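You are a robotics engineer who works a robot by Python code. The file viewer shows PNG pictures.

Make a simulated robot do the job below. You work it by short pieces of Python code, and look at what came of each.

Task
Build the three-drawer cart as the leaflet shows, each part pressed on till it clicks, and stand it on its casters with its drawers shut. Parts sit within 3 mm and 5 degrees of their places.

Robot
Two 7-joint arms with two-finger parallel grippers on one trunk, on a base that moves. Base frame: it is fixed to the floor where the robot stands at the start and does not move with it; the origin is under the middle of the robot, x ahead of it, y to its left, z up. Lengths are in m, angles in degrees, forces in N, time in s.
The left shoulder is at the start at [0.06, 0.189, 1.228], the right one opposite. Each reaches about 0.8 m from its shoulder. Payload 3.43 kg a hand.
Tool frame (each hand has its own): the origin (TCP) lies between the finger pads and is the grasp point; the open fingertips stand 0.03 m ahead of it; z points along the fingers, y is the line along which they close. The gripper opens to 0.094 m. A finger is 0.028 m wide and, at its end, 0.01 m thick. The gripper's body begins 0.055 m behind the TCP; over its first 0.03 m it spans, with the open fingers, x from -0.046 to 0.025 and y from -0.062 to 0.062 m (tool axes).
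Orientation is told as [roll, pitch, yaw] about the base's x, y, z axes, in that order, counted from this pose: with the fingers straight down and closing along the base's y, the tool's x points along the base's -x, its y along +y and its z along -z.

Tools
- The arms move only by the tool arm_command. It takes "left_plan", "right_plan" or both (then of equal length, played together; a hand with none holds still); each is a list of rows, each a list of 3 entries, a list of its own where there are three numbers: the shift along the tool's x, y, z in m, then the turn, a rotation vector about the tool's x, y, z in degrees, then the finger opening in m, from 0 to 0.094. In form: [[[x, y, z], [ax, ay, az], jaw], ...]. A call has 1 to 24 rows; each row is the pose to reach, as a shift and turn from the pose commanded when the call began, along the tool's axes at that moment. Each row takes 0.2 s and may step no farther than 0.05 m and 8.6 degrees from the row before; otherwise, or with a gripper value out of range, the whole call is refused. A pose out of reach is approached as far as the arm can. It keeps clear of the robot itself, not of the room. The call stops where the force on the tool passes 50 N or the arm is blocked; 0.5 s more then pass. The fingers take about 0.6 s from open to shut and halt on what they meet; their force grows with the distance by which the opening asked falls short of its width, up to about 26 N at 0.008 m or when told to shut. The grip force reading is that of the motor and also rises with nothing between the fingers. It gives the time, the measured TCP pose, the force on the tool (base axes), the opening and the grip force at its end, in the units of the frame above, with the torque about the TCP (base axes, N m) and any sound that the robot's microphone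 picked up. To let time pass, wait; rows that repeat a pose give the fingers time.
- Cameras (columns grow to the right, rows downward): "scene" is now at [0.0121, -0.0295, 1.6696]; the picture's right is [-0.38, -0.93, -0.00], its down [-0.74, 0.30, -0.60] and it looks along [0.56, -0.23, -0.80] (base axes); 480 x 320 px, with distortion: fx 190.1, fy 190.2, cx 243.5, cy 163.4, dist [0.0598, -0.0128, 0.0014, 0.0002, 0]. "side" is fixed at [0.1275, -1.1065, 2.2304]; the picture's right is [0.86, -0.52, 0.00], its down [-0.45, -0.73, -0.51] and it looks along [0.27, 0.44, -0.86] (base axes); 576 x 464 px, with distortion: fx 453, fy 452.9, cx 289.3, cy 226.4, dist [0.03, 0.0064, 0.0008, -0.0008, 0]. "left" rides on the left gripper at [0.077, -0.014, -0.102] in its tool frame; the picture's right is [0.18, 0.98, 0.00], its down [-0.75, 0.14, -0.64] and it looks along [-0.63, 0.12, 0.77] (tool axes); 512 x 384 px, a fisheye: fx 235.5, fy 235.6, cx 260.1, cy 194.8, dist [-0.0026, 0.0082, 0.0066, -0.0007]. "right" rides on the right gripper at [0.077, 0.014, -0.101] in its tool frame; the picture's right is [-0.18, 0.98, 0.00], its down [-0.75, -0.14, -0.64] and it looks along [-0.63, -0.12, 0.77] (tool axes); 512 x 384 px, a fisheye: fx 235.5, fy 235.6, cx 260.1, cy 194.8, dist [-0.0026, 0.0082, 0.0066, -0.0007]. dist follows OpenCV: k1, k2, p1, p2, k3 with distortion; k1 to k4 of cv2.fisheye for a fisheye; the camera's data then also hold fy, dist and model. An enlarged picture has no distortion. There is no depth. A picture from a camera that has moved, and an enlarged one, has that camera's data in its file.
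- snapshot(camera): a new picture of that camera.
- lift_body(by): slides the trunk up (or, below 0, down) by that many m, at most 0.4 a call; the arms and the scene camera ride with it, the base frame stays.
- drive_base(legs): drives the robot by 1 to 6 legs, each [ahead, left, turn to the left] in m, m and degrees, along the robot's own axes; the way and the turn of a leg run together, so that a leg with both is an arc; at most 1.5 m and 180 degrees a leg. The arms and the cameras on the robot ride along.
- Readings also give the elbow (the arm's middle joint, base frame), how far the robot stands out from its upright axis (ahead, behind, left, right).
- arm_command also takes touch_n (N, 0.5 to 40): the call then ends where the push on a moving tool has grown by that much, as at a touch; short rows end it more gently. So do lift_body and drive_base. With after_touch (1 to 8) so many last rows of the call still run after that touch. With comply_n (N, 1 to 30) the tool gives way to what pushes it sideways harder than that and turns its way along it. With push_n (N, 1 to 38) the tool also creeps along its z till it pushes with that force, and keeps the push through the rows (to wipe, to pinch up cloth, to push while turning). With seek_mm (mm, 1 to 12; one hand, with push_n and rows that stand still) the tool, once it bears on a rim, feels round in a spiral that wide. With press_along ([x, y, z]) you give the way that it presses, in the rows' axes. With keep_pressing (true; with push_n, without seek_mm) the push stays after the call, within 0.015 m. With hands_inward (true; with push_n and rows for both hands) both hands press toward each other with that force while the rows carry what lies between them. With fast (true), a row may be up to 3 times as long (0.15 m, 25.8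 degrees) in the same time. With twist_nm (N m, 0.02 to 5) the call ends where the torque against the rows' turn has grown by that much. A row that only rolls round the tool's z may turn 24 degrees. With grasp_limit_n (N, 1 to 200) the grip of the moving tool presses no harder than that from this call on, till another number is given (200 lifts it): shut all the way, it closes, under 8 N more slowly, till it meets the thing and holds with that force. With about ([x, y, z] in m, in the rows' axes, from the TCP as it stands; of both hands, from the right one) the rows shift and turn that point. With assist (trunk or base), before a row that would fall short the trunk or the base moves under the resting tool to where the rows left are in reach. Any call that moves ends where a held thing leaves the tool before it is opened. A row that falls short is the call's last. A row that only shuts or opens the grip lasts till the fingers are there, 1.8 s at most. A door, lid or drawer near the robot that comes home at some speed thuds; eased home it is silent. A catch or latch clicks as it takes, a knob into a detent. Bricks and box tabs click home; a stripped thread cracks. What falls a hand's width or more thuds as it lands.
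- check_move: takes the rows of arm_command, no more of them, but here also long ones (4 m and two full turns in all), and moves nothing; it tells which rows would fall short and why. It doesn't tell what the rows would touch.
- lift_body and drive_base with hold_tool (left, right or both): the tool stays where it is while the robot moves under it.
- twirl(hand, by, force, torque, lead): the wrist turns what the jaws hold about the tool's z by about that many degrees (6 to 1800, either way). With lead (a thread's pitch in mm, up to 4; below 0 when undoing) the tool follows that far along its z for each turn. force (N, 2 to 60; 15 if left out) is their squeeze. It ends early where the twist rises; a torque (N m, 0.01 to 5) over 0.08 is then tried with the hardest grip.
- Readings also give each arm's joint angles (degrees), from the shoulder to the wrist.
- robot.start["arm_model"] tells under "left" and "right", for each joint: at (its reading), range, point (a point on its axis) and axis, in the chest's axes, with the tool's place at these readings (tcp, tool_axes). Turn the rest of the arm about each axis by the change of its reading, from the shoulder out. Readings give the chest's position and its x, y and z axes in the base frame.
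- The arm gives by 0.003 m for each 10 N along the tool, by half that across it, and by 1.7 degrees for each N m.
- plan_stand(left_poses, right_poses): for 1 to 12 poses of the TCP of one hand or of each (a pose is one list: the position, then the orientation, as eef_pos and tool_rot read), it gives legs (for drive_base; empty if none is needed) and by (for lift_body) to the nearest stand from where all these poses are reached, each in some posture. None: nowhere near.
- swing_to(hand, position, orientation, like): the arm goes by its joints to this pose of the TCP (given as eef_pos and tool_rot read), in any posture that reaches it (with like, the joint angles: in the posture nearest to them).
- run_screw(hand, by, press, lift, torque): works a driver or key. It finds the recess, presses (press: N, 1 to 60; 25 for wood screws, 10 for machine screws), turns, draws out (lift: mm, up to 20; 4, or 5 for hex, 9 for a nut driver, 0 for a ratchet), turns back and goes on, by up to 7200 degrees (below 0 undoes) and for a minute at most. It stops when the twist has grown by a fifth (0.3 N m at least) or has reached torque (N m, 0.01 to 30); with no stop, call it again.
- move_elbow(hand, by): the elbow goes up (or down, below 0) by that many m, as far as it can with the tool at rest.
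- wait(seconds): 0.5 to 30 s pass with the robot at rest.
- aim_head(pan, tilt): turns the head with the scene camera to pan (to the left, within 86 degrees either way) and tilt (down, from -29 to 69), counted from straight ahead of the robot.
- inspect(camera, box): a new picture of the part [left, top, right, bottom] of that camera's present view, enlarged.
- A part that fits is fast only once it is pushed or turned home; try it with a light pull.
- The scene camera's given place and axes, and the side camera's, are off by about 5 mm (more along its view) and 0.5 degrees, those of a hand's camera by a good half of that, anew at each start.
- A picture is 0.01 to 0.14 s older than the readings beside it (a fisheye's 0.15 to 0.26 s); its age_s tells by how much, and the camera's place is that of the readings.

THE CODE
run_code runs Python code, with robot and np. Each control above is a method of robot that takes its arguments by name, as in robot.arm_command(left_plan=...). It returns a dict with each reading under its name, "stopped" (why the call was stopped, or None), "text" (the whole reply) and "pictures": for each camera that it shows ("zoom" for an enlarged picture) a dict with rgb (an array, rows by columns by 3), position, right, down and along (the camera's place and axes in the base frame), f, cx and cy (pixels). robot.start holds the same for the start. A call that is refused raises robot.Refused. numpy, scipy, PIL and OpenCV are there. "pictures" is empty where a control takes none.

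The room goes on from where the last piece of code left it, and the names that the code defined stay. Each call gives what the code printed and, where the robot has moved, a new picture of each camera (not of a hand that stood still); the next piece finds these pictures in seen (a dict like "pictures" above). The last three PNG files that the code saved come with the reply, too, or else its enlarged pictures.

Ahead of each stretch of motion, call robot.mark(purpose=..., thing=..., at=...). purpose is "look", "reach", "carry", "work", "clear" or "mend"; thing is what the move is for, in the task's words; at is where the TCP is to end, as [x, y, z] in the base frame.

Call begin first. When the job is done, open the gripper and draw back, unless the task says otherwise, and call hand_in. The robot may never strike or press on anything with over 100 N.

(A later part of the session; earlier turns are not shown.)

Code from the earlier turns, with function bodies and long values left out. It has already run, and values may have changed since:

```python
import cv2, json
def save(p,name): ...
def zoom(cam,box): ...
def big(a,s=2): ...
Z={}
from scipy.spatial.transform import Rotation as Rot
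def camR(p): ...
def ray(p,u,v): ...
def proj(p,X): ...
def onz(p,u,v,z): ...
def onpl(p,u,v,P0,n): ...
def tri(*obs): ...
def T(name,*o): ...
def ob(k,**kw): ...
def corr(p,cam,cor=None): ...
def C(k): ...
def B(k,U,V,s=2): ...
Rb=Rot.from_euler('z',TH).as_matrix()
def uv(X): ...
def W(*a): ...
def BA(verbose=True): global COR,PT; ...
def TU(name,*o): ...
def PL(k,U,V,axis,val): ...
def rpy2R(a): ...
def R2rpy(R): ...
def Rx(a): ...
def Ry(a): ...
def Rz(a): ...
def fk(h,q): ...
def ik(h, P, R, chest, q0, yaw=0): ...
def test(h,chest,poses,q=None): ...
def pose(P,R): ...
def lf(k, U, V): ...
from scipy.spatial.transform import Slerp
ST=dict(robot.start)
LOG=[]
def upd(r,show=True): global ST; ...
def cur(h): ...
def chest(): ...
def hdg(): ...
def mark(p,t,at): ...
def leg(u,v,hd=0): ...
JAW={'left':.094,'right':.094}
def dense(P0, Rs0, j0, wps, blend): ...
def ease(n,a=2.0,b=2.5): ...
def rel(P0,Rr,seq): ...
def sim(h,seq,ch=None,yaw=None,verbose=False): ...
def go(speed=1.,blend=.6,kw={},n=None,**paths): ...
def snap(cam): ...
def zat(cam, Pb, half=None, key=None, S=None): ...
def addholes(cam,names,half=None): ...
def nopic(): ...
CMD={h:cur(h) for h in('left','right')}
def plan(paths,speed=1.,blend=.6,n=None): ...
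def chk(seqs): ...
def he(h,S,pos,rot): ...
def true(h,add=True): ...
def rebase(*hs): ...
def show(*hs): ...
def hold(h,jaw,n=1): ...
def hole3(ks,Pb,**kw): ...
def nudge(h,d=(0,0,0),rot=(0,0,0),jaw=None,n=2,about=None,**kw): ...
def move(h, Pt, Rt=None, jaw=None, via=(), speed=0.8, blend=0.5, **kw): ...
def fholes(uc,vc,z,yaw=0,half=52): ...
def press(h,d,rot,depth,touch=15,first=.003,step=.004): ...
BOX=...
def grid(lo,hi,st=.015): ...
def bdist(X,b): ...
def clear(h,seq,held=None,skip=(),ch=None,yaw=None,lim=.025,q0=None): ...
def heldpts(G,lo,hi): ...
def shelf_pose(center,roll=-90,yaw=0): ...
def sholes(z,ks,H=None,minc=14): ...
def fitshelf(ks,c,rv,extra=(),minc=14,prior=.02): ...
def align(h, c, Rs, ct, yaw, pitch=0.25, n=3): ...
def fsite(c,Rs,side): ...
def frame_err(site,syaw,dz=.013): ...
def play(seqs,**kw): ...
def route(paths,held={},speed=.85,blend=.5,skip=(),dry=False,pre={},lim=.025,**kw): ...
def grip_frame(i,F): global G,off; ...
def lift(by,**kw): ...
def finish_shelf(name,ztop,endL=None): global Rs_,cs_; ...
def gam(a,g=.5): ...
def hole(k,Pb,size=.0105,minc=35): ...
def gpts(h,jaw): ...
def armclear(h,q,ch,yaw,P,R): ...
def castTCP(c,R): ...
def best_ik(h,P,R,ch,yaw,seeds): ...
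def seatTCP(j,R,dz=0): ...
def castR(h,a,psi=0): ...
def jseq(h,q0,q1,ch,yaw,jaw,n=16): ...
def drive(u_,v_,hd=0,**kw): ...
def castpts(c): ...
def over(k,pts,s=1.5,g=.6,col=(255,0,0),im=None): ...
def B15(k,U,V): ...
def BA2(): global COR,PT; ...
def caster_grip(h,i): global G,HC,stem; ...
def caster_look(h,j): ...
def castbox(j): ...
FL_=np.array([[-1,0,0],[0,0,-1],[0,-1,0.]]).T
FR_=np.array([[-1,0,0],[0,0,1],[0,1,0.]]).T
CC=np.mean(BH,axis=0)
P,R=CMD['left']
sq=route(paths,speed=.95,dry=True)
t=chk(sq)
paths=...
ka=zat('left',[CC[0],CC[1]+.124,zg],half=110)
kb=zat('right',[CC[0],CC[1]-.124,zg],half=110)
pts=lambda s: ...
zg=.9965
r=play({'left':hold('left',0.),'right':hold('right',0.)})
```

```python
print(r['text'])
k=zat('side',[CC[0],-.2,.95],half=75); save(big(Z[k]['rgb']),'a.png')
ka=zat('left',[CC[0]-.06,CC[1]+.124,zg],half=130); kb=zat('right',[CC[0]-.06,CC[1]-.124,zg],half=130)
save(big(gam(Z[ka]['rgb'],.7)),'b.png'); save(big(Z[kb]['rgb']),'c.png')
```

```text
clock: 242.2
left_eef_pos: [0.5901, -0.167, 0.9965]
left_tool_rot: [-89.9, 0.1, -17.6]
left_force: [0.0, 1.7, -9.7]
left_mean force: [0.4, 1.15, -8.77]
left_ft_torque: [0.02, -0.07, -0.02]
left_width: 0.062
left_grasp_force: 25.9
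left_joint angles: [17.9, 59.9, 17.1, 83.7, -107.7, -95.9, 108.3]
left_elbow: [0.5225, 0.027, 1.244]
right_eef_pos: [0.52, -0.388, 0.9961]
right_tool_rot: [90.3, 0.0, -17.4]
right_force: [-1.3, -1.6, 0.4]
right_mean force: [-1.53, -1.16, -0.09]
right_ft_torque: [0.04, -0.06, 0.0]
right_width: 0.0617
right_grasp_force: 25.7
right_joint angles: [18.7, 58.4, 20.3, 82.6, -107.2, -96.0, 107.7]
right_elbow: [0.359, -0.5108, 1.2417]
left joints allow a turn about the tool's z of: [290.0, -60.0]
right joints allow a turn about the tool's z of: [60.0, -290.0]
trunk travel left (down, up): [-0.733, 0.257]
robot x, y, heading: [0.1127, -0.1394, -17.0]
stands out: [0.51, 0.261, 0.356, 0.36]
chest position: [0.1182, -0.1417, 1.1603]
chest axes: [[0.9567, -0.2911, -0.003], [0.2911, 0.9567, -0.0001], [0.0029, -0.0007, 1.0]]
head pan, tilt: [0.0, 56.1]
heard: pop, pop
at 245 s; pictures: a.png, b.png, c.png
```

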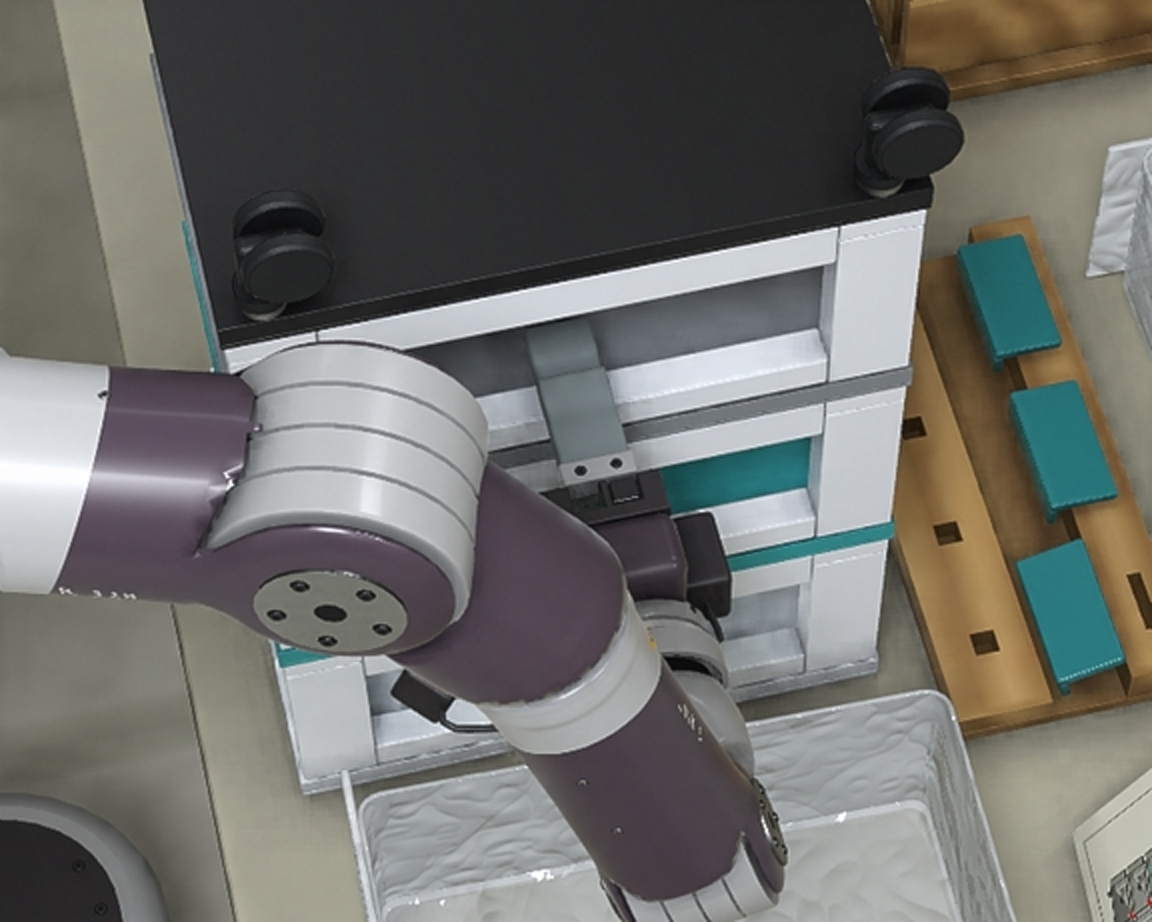

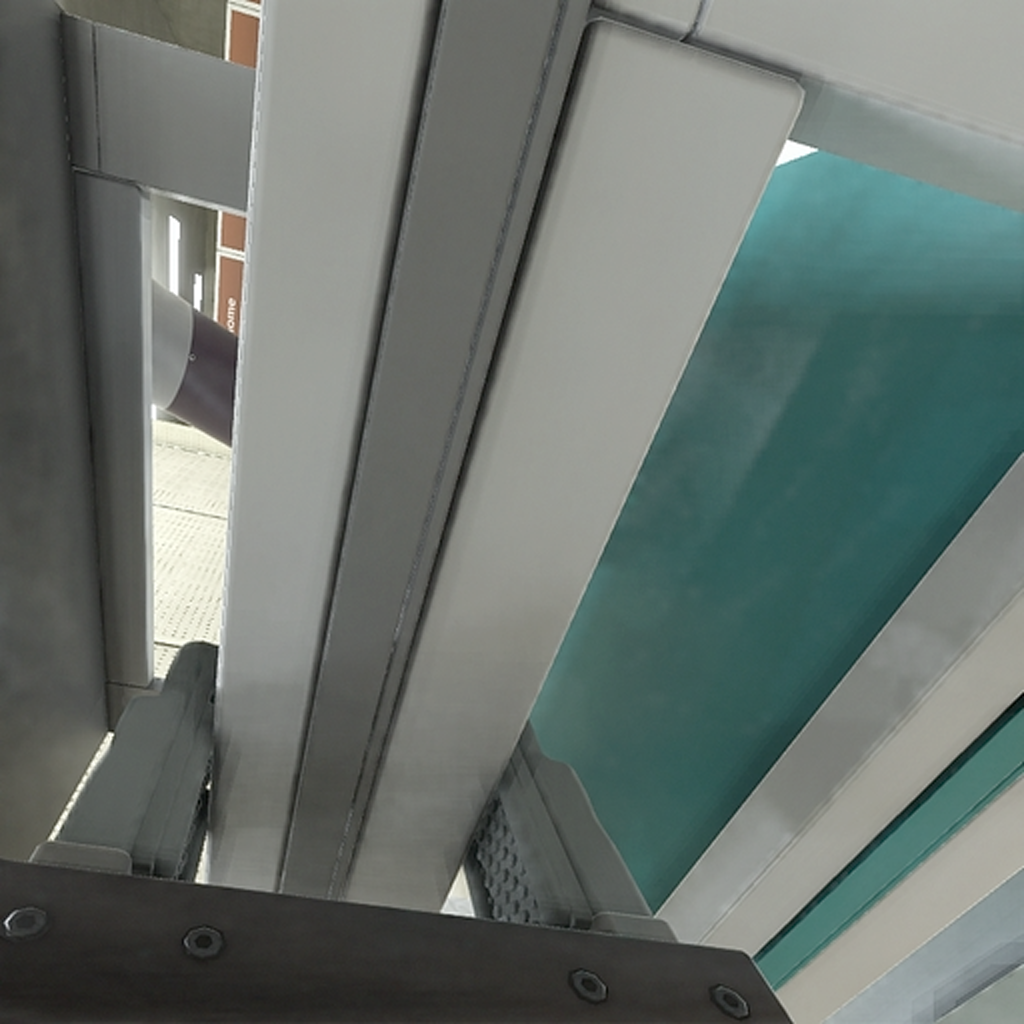

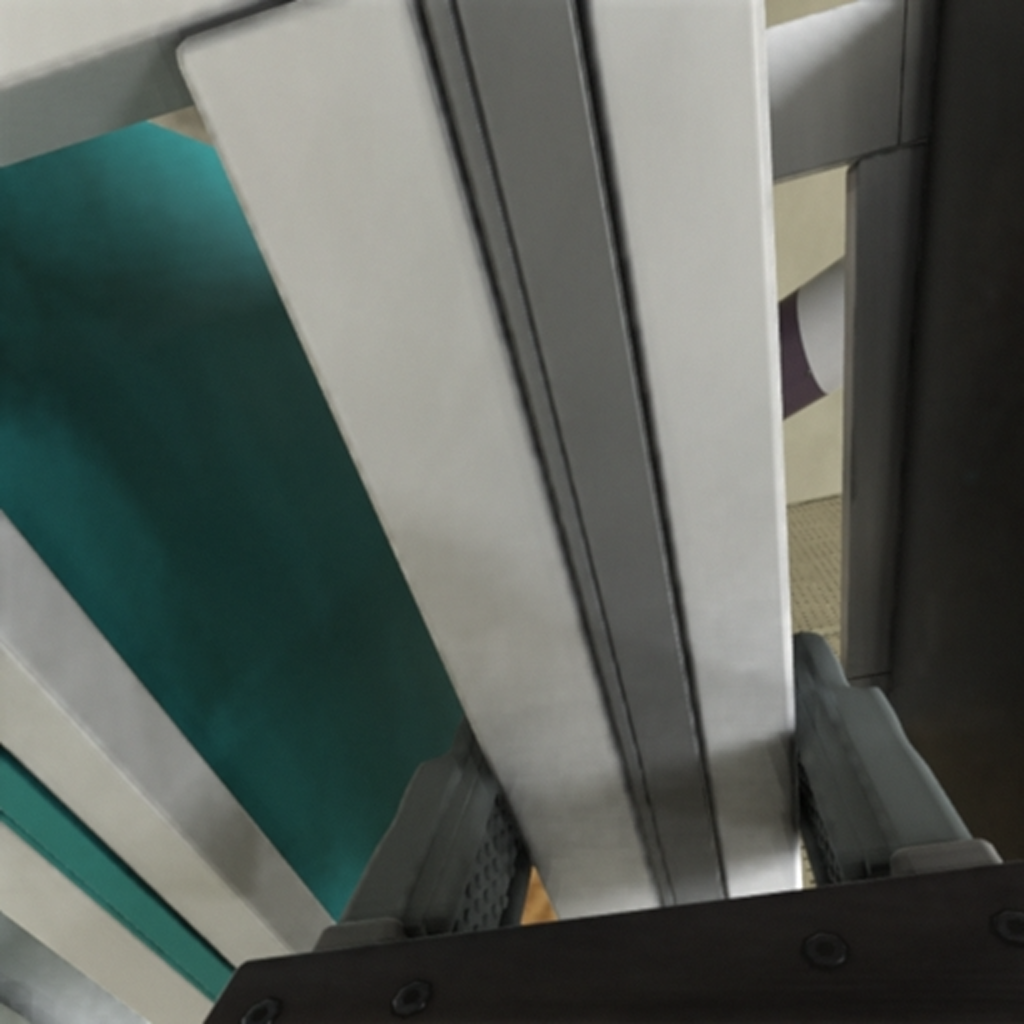

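```python
r=upd(robot.wait(seconds=1.0)); show(); print({k:v for k,v in r.items() if 'mean' in k})
def jshots(tag=''):
    out=[]
    for cam,Pb,hf in(('scene',[.47,-.098,.95],44),('side',[.70,-.222,.93],48)):
        k=zat(cam,Pb,half=hf); out.append(k)
    return out
J0=jshots(); save(big(Z[J0[0]]['rgb']),'a.png'); save(big(Z[J0[1]]['rgb']),'b.png')
```

```text
t=248.5 stopped: None | 
  left [0.6135 0.0172 0.9967] rpy [-89.8   0.   -0.3] F [ 0.   1.9 -8.9] T [ 0.05 -0.06  0.03] w 0.062 g 26.3 q [18, 60, 17, 84, -108, -96, 108]
  right [ 0.6119 -0.213   0.9966] rpy [90.2  0.1 -0.1] F [-0.7 -2.5  1.1] T [ 0.06 -0.09  0.03] w 0.0617 g 26.6 q [19, 58, 20, 82, -107, -96, 108]
{'left_mean force': [0.25, 1.49, -9.18], 'right_mean force': [-0.94, -1.4, 0.56]}
at 249 s; pictures: scene, side, a.png, b.png
```

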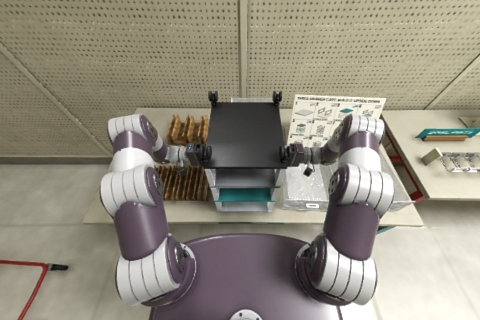

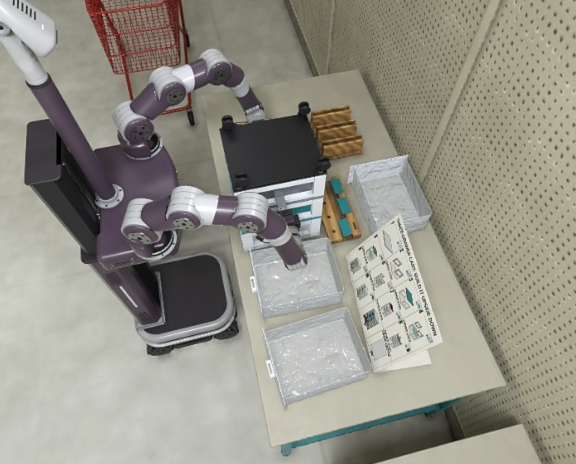

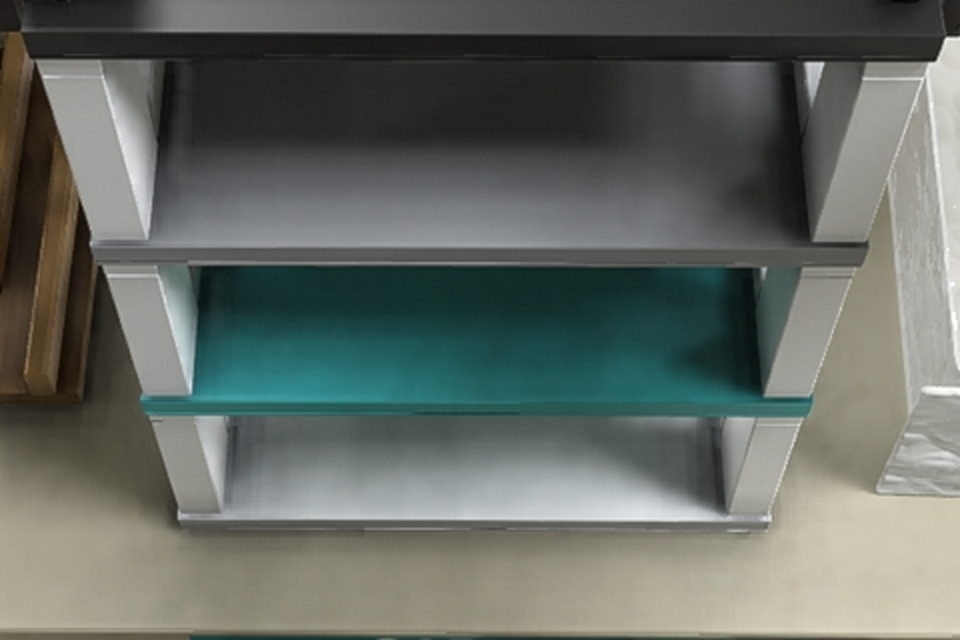

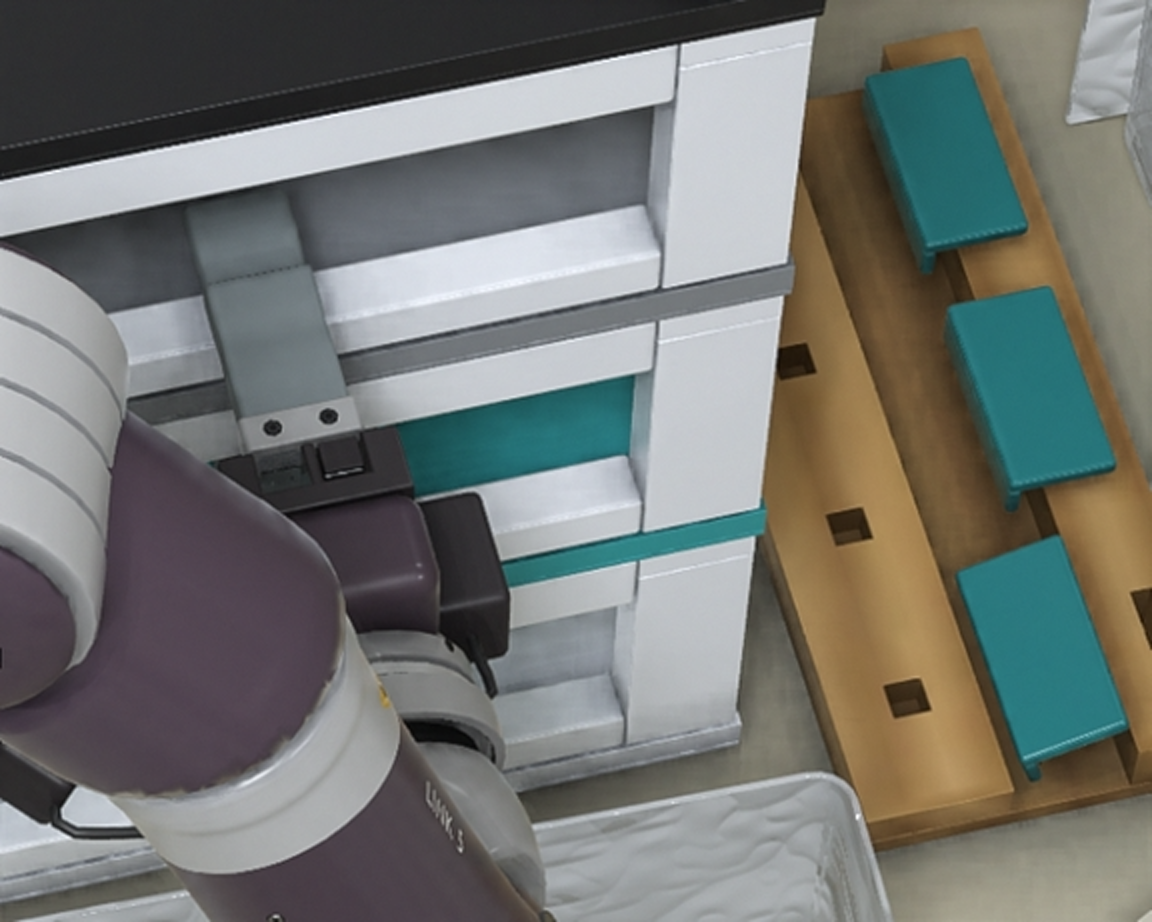

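```python
mark('mend','cart',CMD['left'][0]+[0,0,.006])
def both(dl,dr=None,n=3,jaw=None,**kw):
    dr=dl if dr is None else dr; sq={}
    for h,d in(('left',dl),('right',dr)):
        P,R=CMD[h]; sq[h]=[(P+np.array(d)*f,R,JAW[h] if jaw is None else jaw) for f in np.arange(1,n+1)/n]
    r=play(sq,**kw); show(); return r
r=both([0,0,.005],[0,0,.009])
J1=jshots(); save(big(Z[J1[0]]['rgb']),'a.png'); save(big(Z[J1[1]]['rgb']),'b.png')
```

```text
t=250.0 stopped: None | 
  off left [ 0.7 -0.8  0.6] [-0.48  0.02 -0.19]
  off right [ 0.6 -2.  -0.6] [-0.44  0.04  0.04]
  left [0.6135 0.0165 1.0014] rpy [-90.6  -0.   -0.2] F [-0.9  2.3 -4.8] T [-0.36  0.12 -0.14] w 0.062 g 26.0 q [18, 59, 17, 84, -107, -96, 108]
  right [ 0.6122 -0.2146  1.0047] rpy [89.5  0.1  0.1] F [  0.7  -2.6 -11.3] T [-0.26 -0.08 -0.02] w 0.0617 g 26.0 q [19, 57, 20, 84, -107, -96, 108]
at 250 s; pictures: scene, right, left, side, a.png, b.png
```

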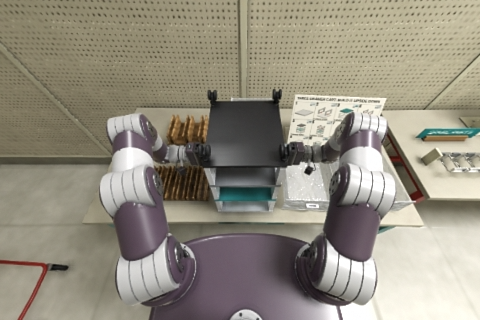

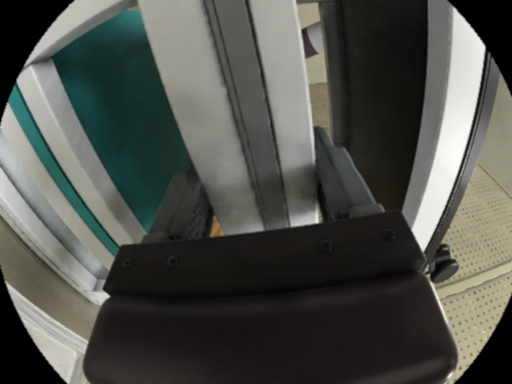

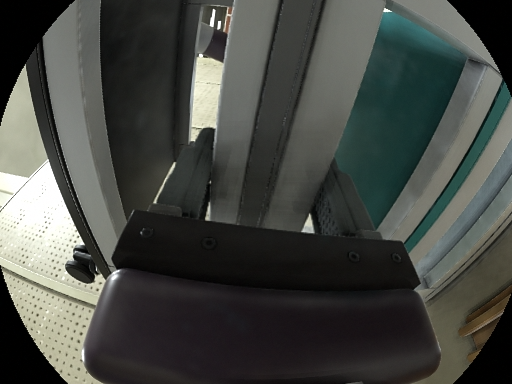

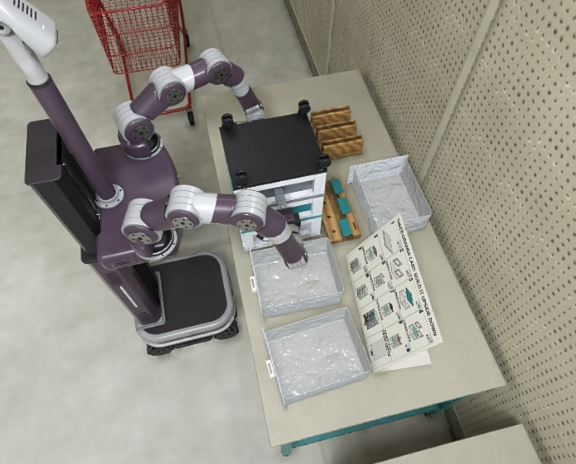

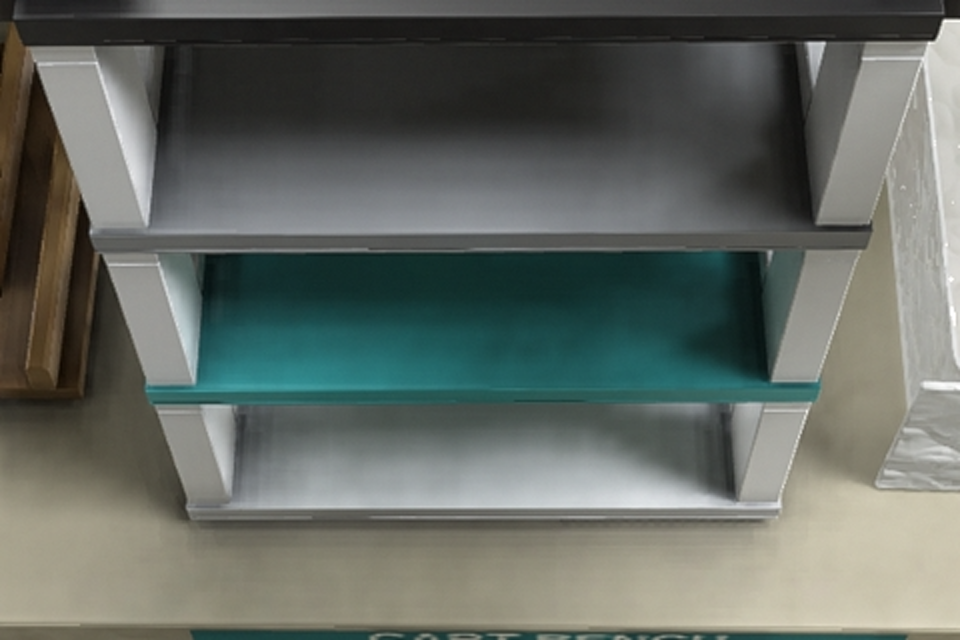

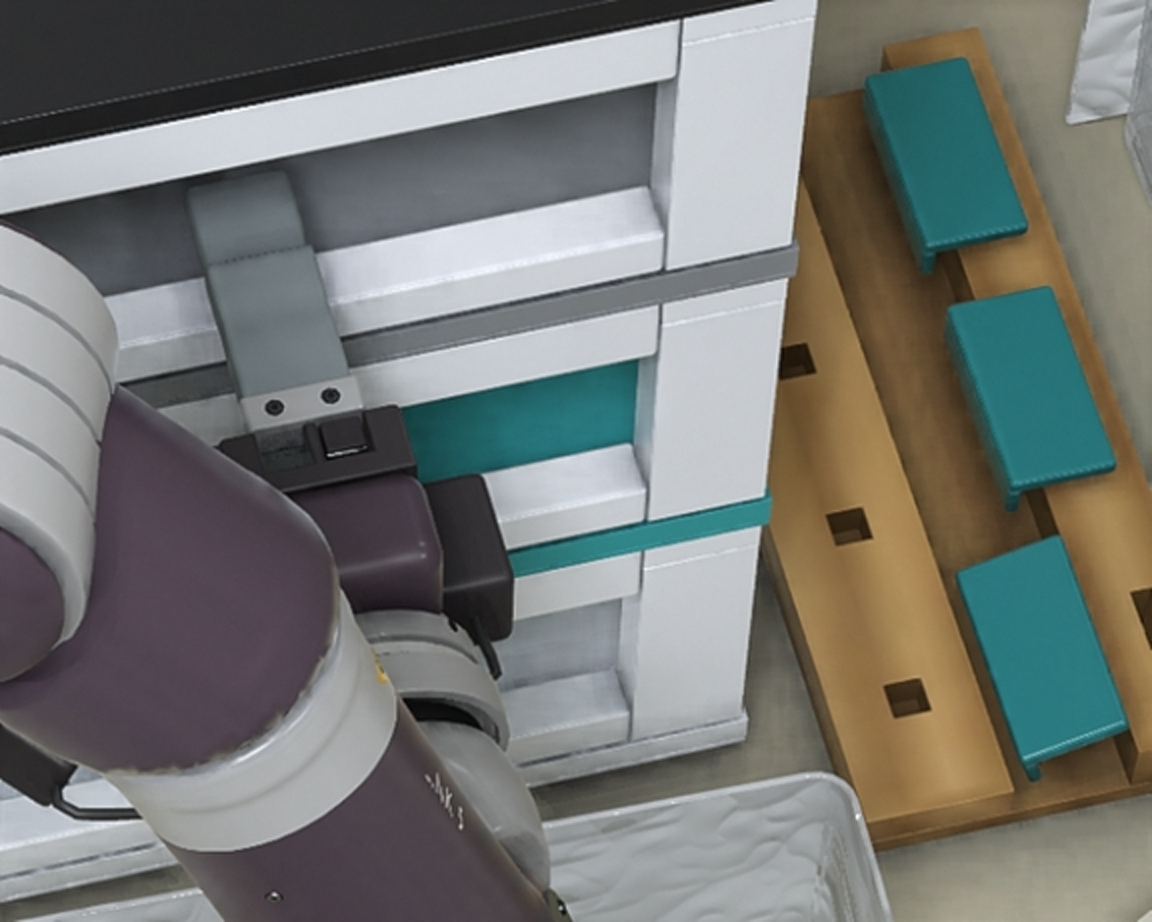

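```python
r=both([0,0,-.0055],[0,0,-.0085])
r=play({'left':hold('left',.094),'right':hold('right',.094)}); show()
J2=jshots(); save(big(Z[J2[0]]['rgb']),'a.png'); save(big(Z[J2[1]]['rgb']),'b.png')
```

```text
t=253.5 stopped: None | 
  off left [-0.2  1.  -1.1] [ 0.04 -0.   -0.06]
  off right [-0.6 -0.8  0.3] [ 0.17 -0.07  0.05]
  left [0.6139 0.0173 0.9954] rpy [-90.    0.   -0.2] F [-1.7  2.8 -5.4] T [-0.15  0.08 -0.14] w 0.062 g 25.8 q [18, 60, 17, 84, -108, -96, 108]
  right [ 0.612  -0.2138  0.9972] rpy [90.1 -0.   0. ] F [ 1.2 -2.9 -9.9] T [ 0.01 -0.05  0.  ] w 0.0617 g 26.2 q [18, 58, 20, 83, -107, -96, 108]
t=255.7 stopped: None | 
  off left [-2.6 -0.5 -0.7] [ 0.17  0.07 -0.18]
  off right [-0.6 -1.  -0.9] [0.14 0.11 0.05]
  left [0.6112 0.0161 0.9954] rpy [-89.9   0.1  -0.3] F [-0.5 -0.3 -0.5] T [-0.01 -0.    0.  ] w 0.094 g 0.1 q [18, 60, 17, 83, -108, -96, 108]
  right [ 0.6117 -0.2142  0.9961] rpy [90.2  0.1  0. ] F [-0.2 -0.8 -0.4] T [ 0.    0.   -0.02] w 0.0938 g 0.0 q [18, 58, 20, 82, -107, -96, 108]
at 256 s; pictures: scene, right, left, side, a.png, b.png
```

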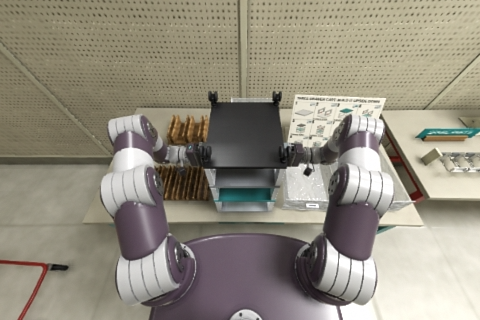

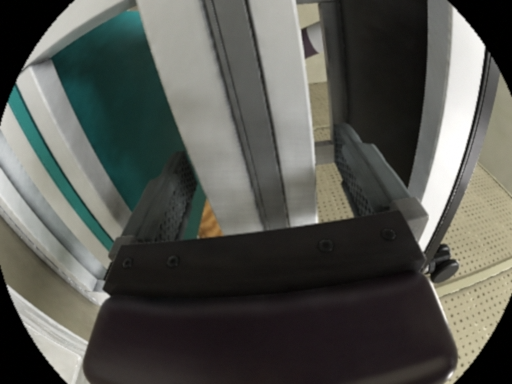

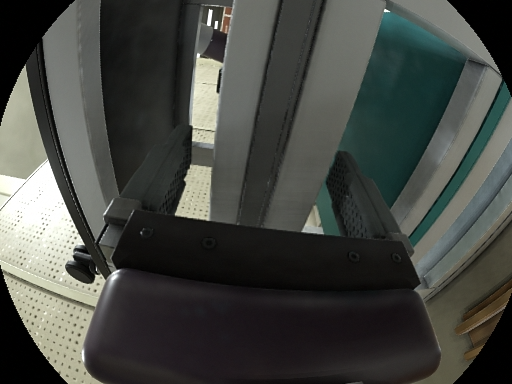

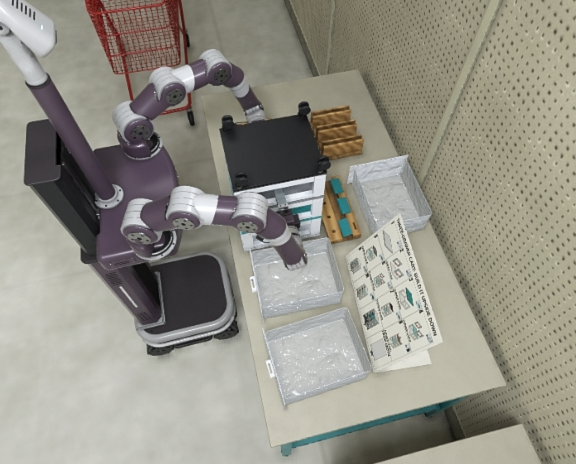

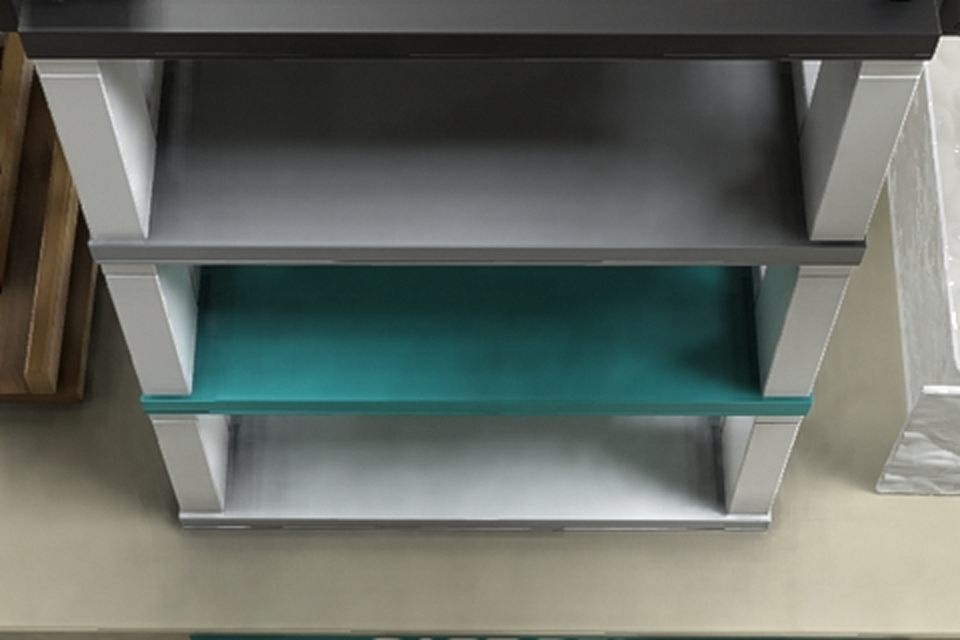

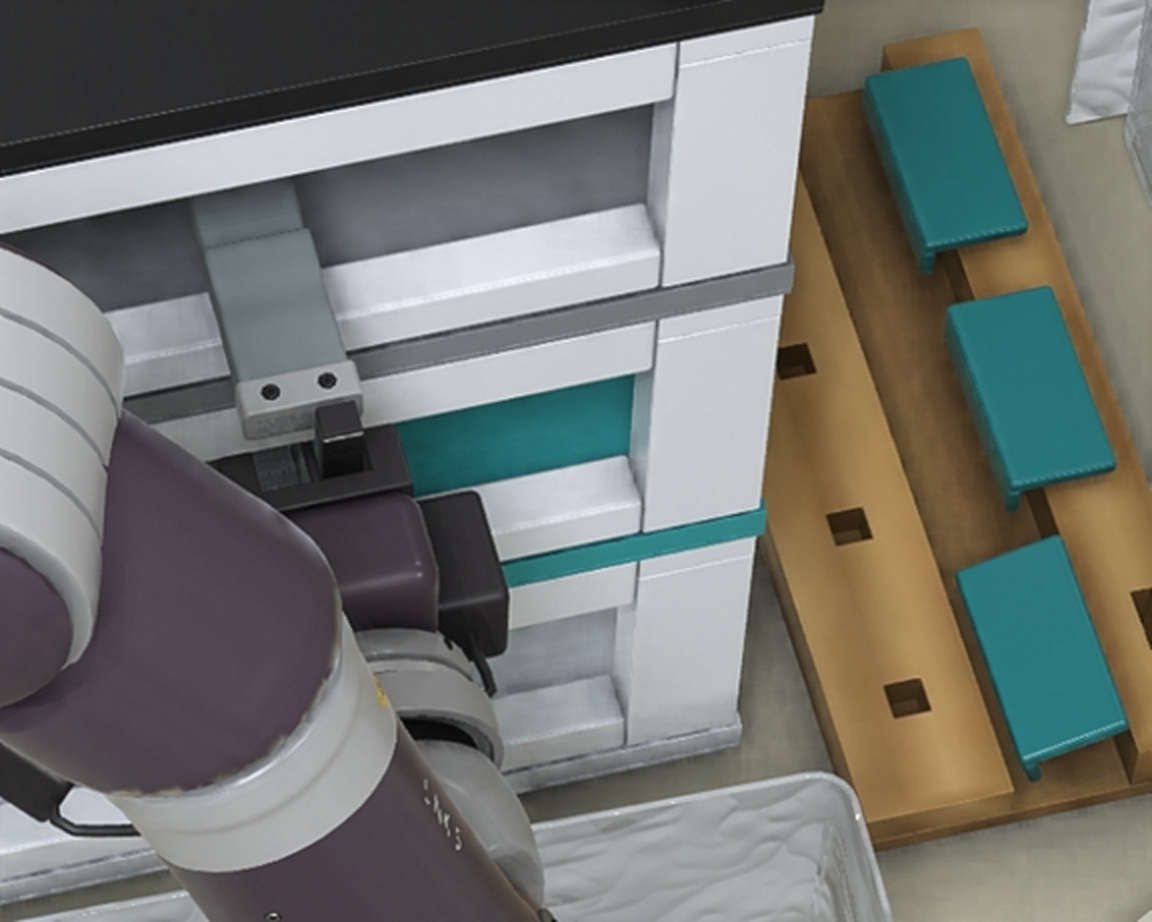

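```python
mark('mend','cart',[CC[0],CC[1]+.12,1.085])
paths={}
for h,R,s in(('left',FL_,1),('right',FR_,-1)):
    paths[h]=[([CC[0],CC[1]+s*.168,.9965],R,.094),([CC[0],CC[1]+s*.176,1.03],R,.03),([CC[0],CC[1]+s*.168,1.06],R,0.)]
route(paths,speed=.6,blend=.2,skip=['cart'])
route({h:[([CC[0],CC[1]+s*.12,1.063],R,0.),([CC[0],CC[1]+s*.118,1.072],R,0.)] for h,R,s in(('left',FL_,1),('right',FR_,-1))},speed=.4,blend=.2,skip=['cart'])
r=both([0,0,.014],n=6)
J3=jshots(); save(big(Z[J3[0]]['rgb']),'a.png'); save(big(Z[J3[1]]['rgb']),'b.png')
```

```text
clear left 6 rows; ik 0.0 end q [  24.   54.   14.   85. -112. -101.  115.] min|q6| 97.0 max dq 4.0 {}
 clear right 6 rows; ik 0.0 end q [  25.   52.   17.   84. -112. -101.  115.] min|q6| 97.0 max dq 4.0 {}
 check: every row is in reach
t=257.4 stopped: None | 
  off left [ 1.2 -1.1 -0.5] [-0.05 -0.08  0.09]
  off right [-0.6  1.   2.5] [-0.2  -0.06  0.2 ]
  left [0.6148 0.0692 1.0595] rpy [-90.   -0.1   0.1] F [ 0.2 -0.9 -0.8] T [-0.03 -0.01  0.04] w 0.0 g 18.3 q [24, 53, 14, 85, -112, -101, 115]
  right [ 0.613  -0.2646  1.0625] rpy [89.8 -0.1  0.2] F [-0.3 -0.8 -0.2] T [ 0.   -0.01  0.02] w 0.0001 g 19.5 q [25, 51, 17, 85, -112, -101, 115]
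 clear left 5 rows; ik 0.0 end q [  18.   49.   16.   90. -107.  -98.  114.] min|q6| 98.0 max dq 2.0 {}
 clear right 5 rows; ik 0.0 end q [  19.   47.   19.   89. -107.  -98.  114.] min|q6| 98.0 max dq 2.0 {}
 check: every row is in reach
t=258.7 stopped: None | 
  off left [-1.7 -0.2 -0.3] [-0.18 -0.1   0.06]
  off right [-2.9 -0.4  0.1] [-0.12  0.05  0.11]
  left [0.6119 0.0202 1.0717] rpy [-90.2  -0.1   0.1] F [-0.1 -0.1 -1. ] T [0.03 0.02 0.01] w 0.0 g 18.6 q [18, 48, 16, 91, -107, -98, 114]
  right [ 0.6107 -0.216   1.0721] rpy [89.9  0.   0.1] F [ 0.4 -0.1  1. ] T [0.   0.02 0.01] w 0.0001 g 20.4 q [19, 47, 19, 90, -107, -98, 113]
t=260.3 stopped: None | 
  off left [-0.3 -1.1 -2. ] [-0.11  0.07 -0.08]
  off right [ 1.4  1.1 -1.4] [-0.09  0.07  0.04]
  left [0.6128 0.0192 1.0839] rpy [-90.2   0.   -0.1] F [ 0.4  0.2 -8.3] T [-0.03  0.01  0.  ] w 0.0 g 18.3 q [18, 47, 16, 91, -107, -98, 115]
  right [ 0.6141 -0.2146  1.0846] rpy [89.9  0.1  0.1] F [-0.3  0.4 -9. ] T [0.08 0.06 0.02] w 0.0001 g 20.0 q [19, 45, 18, 91, -107, -98, 115]
at 260 s; pictures: scene, right, left, side, a.png, b.png
```

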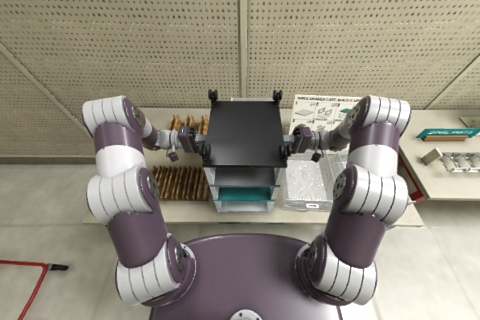

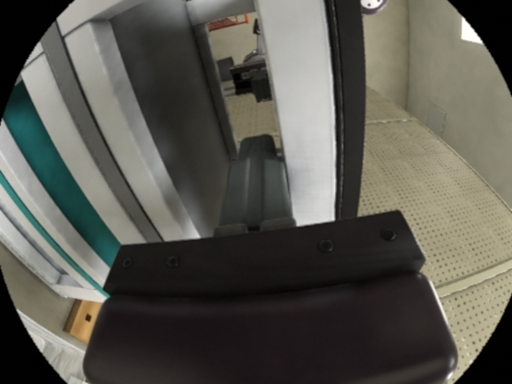

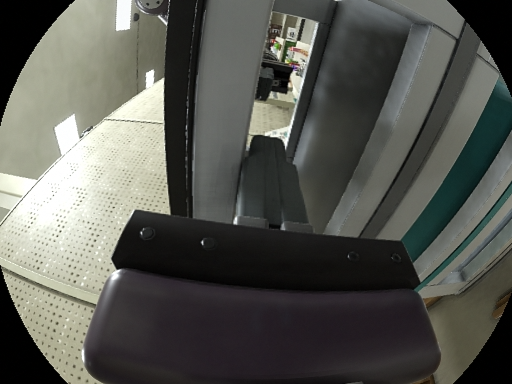

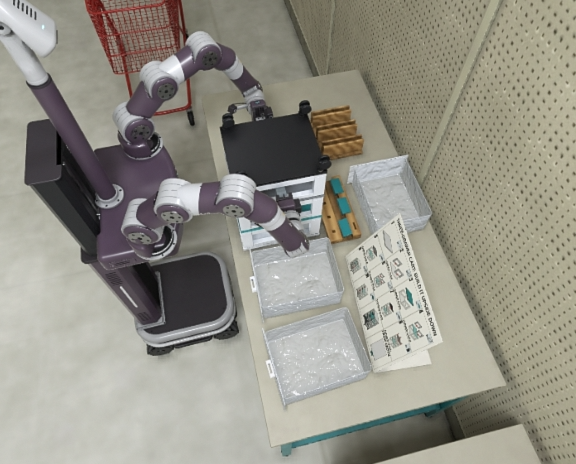

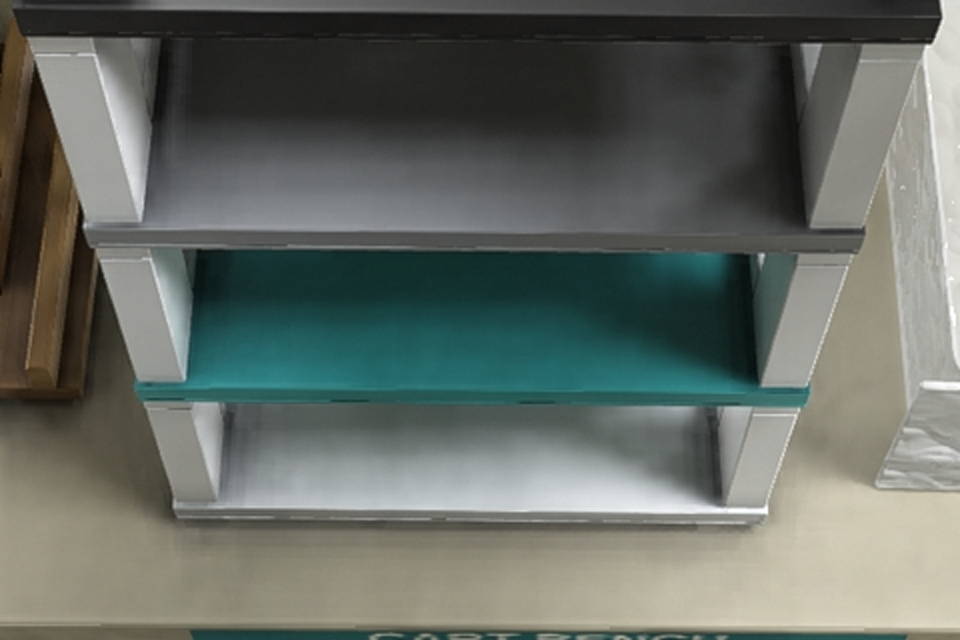

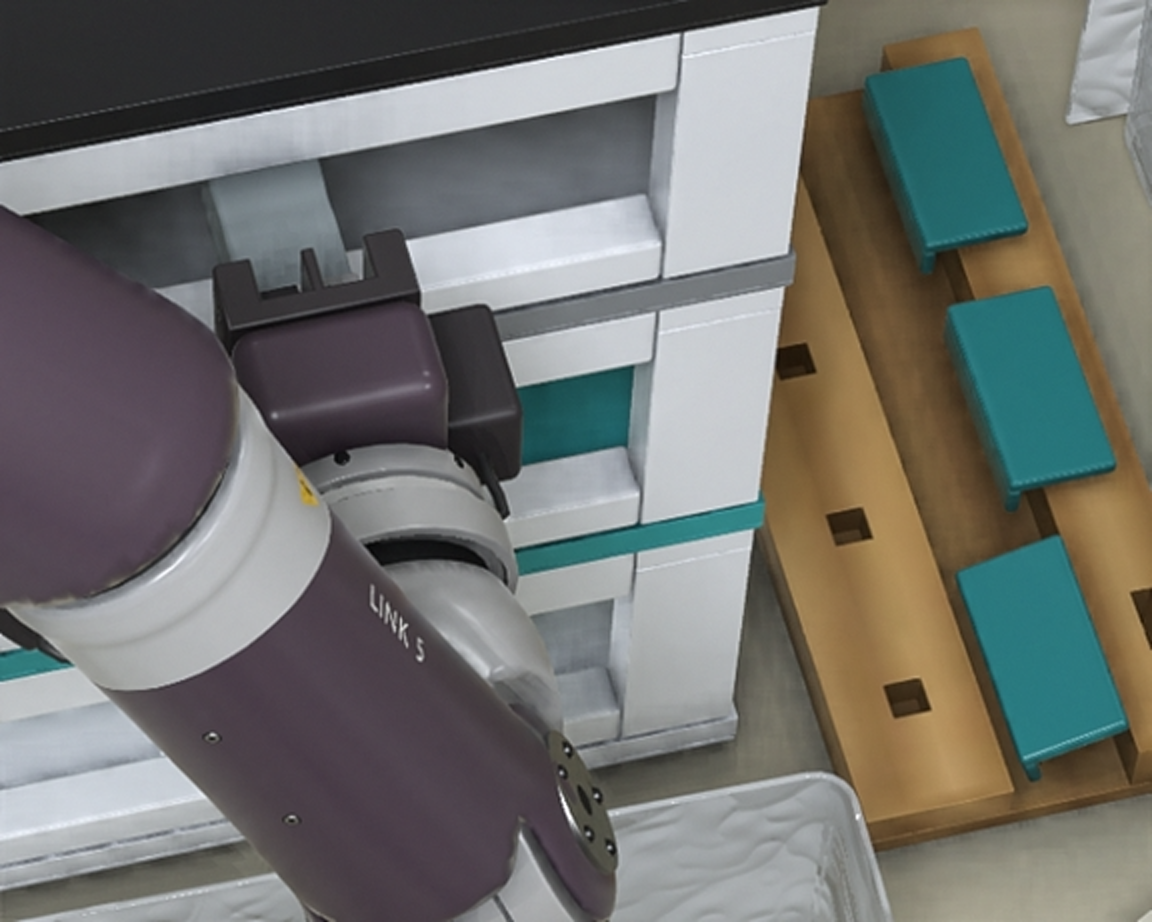

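```python
def rect(k,v_,ur,zr,res=.0002):
    us=np.arange(ur[0],ur[1],res); zs=np.arange(zr[1],zr[0],-res); UU,ZZ=np.meshgrid(us,zs)
    X=np.c_[UU.ravel(),np.full(UU.size,v_),ZZ.ravel()]@Rb.T; p=proj(C(k),X).astype(np.float32)
    return cv2.remap(Z[k]['rgb'],p[:,0].reshape(UU.shape),p[:,1].reshape(UU.shape),cv2.INTER_CUBIC)
def seams(dz,levels=(1.126,1.0,.873)):
    rows=[];keys=[]
    for z in levels:
        row=[]
        for h,s in(('left',1),('right',-1)):
            vv=CC[1]+s*.1245; k=zat(h,[.525,vv,z+dz],half=60); keys.append(k)
            row.append(gam(rect(k,vv,(.495,.555),(z+dz-.016,z+dz+.016),.00011),.7))
        rows.append(np.concatenate(row,1))
    return np.concatenate(rows,0),keys
S1,K1=seams(.006); save(S1,'a.png')
```

```text
at 260 s; pictures: a.png
```

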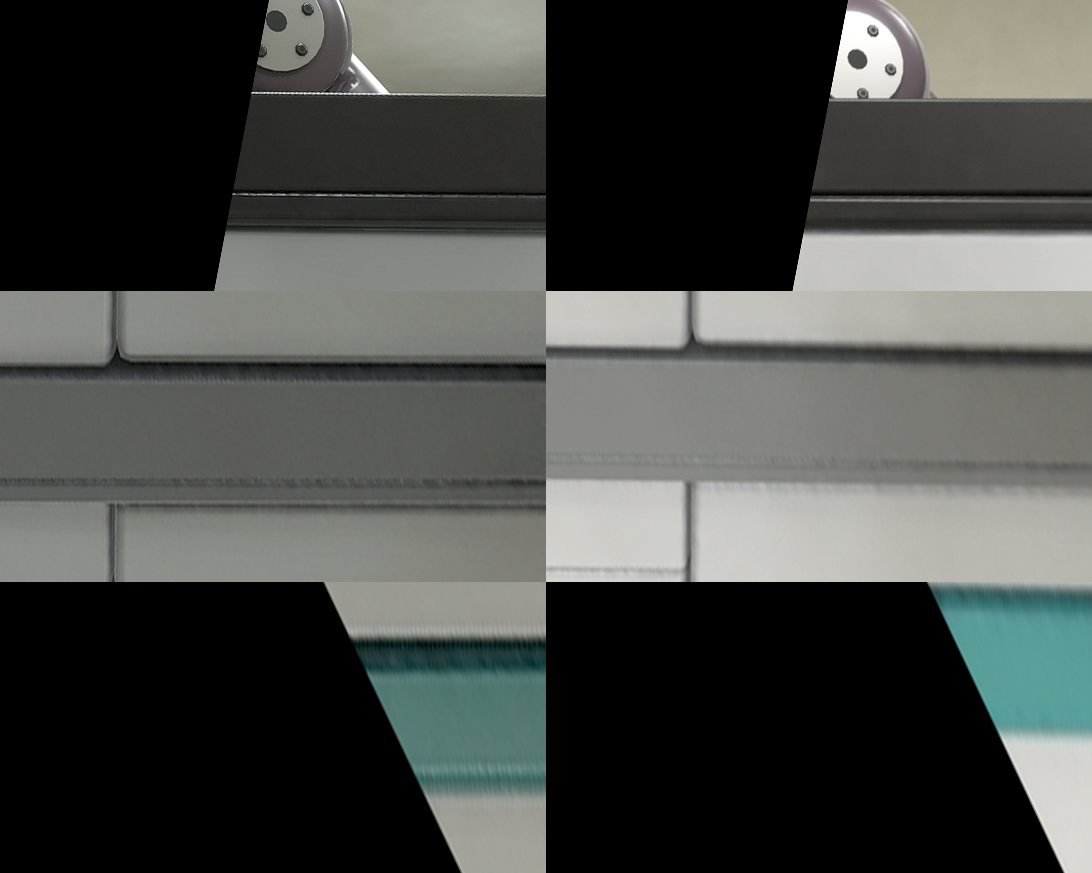

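```python
r=both([0,0,-.010],n=3)
r=both([0,0,-.028],n=2)
r=both([0,0,-.022],n=6,touch_n=20)
print([ (k,LOG[-1][k]) for k in LOG[-1] if 'heard' in k])
S2,K2=seams(0.); save(S2,'a.png')
```

```text
t=261.4 stopped: None | 
  off left [-1.3 -0.   2.7] [-0.08 -0.05  0.01]
  off right [ 1.3 -1.   0.3] [-0.12 -0.12  0.11]
  left [0.6117 0.02   1.0781] rpy [-90.2  -0.1   0. ] F [-0.7  0.3 -0.3] T [-0.01 -0.03 -0.02] w 0.0 g 17.5 q [18, 48, 16, 91, -107, -98, 114]
  right [ 0.6145 -0.2165  1.0759] rpy [89.8 -0.1  0.2] F [ 0.4 -0.1 -0.1] T [-0.04 -0.02  0.02] w 0.0001 g 20.3 q [19, 46, 19, 90, -107, -98, 114]
t=262.3 stopped: None | 
  off left [-0.7 -1.3  0. ] [-0.11 -0.03 -0.08]
  off right [-0.6 -2.8  0.6] [ 0.02 -0.11  0.14]
  left [0.6119 0.0187 1.0482] rpy [-90.2  -0.1  -0.1] F [ 0.5 -1.   0. ] T [ 0.03 -0.03  0.04] w 0.0 g 18.6 q [18, 52, 17, 89, -107, -97, 112]
  right [ 0.6129 -0.2186  1.0483] rpy [89.9 -0.1  0.2] F [ 0.4  0.8 -0.3] T [-0.03 -0.04  0.02] w 0.0001 g 20.4 q [19, 50, 20, 87, -107, -97, 112]
t=263.9 stopped: stopped in row 6 (right hand): the force on the tool changed by as much as was asked; the commanded pose now lies on the row's line, as far along as the tool got | 
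  off left [ 0.3  0.3 12.2] [-0.11 -0.06 -0.03]
  off right [ 0.2 -0.2 13.9] [ 0.25 -0.07 -0.05]
  left [0.6127 0.0199 1.0384] rpy [-90.3  -0.1  -0.1] F [-3.3 -0.2  3.9] T [0.01 0.04 0.02] w 0.0 g 18.0 q [18, 53, 17, 87, -107, -97, 111]
  right [ 0.6136 -0.2168  1.0398] rpy [90.2 -0.1  0.1] F [ 0.6 -0.6  4.7] T [0.   0.06 0.03] w 0.0001 g 20.5 q [19, 52, 20, 86, -107, -97, 111]
[]
at 264 s; pictures: scene, right, left, side, a.png
```

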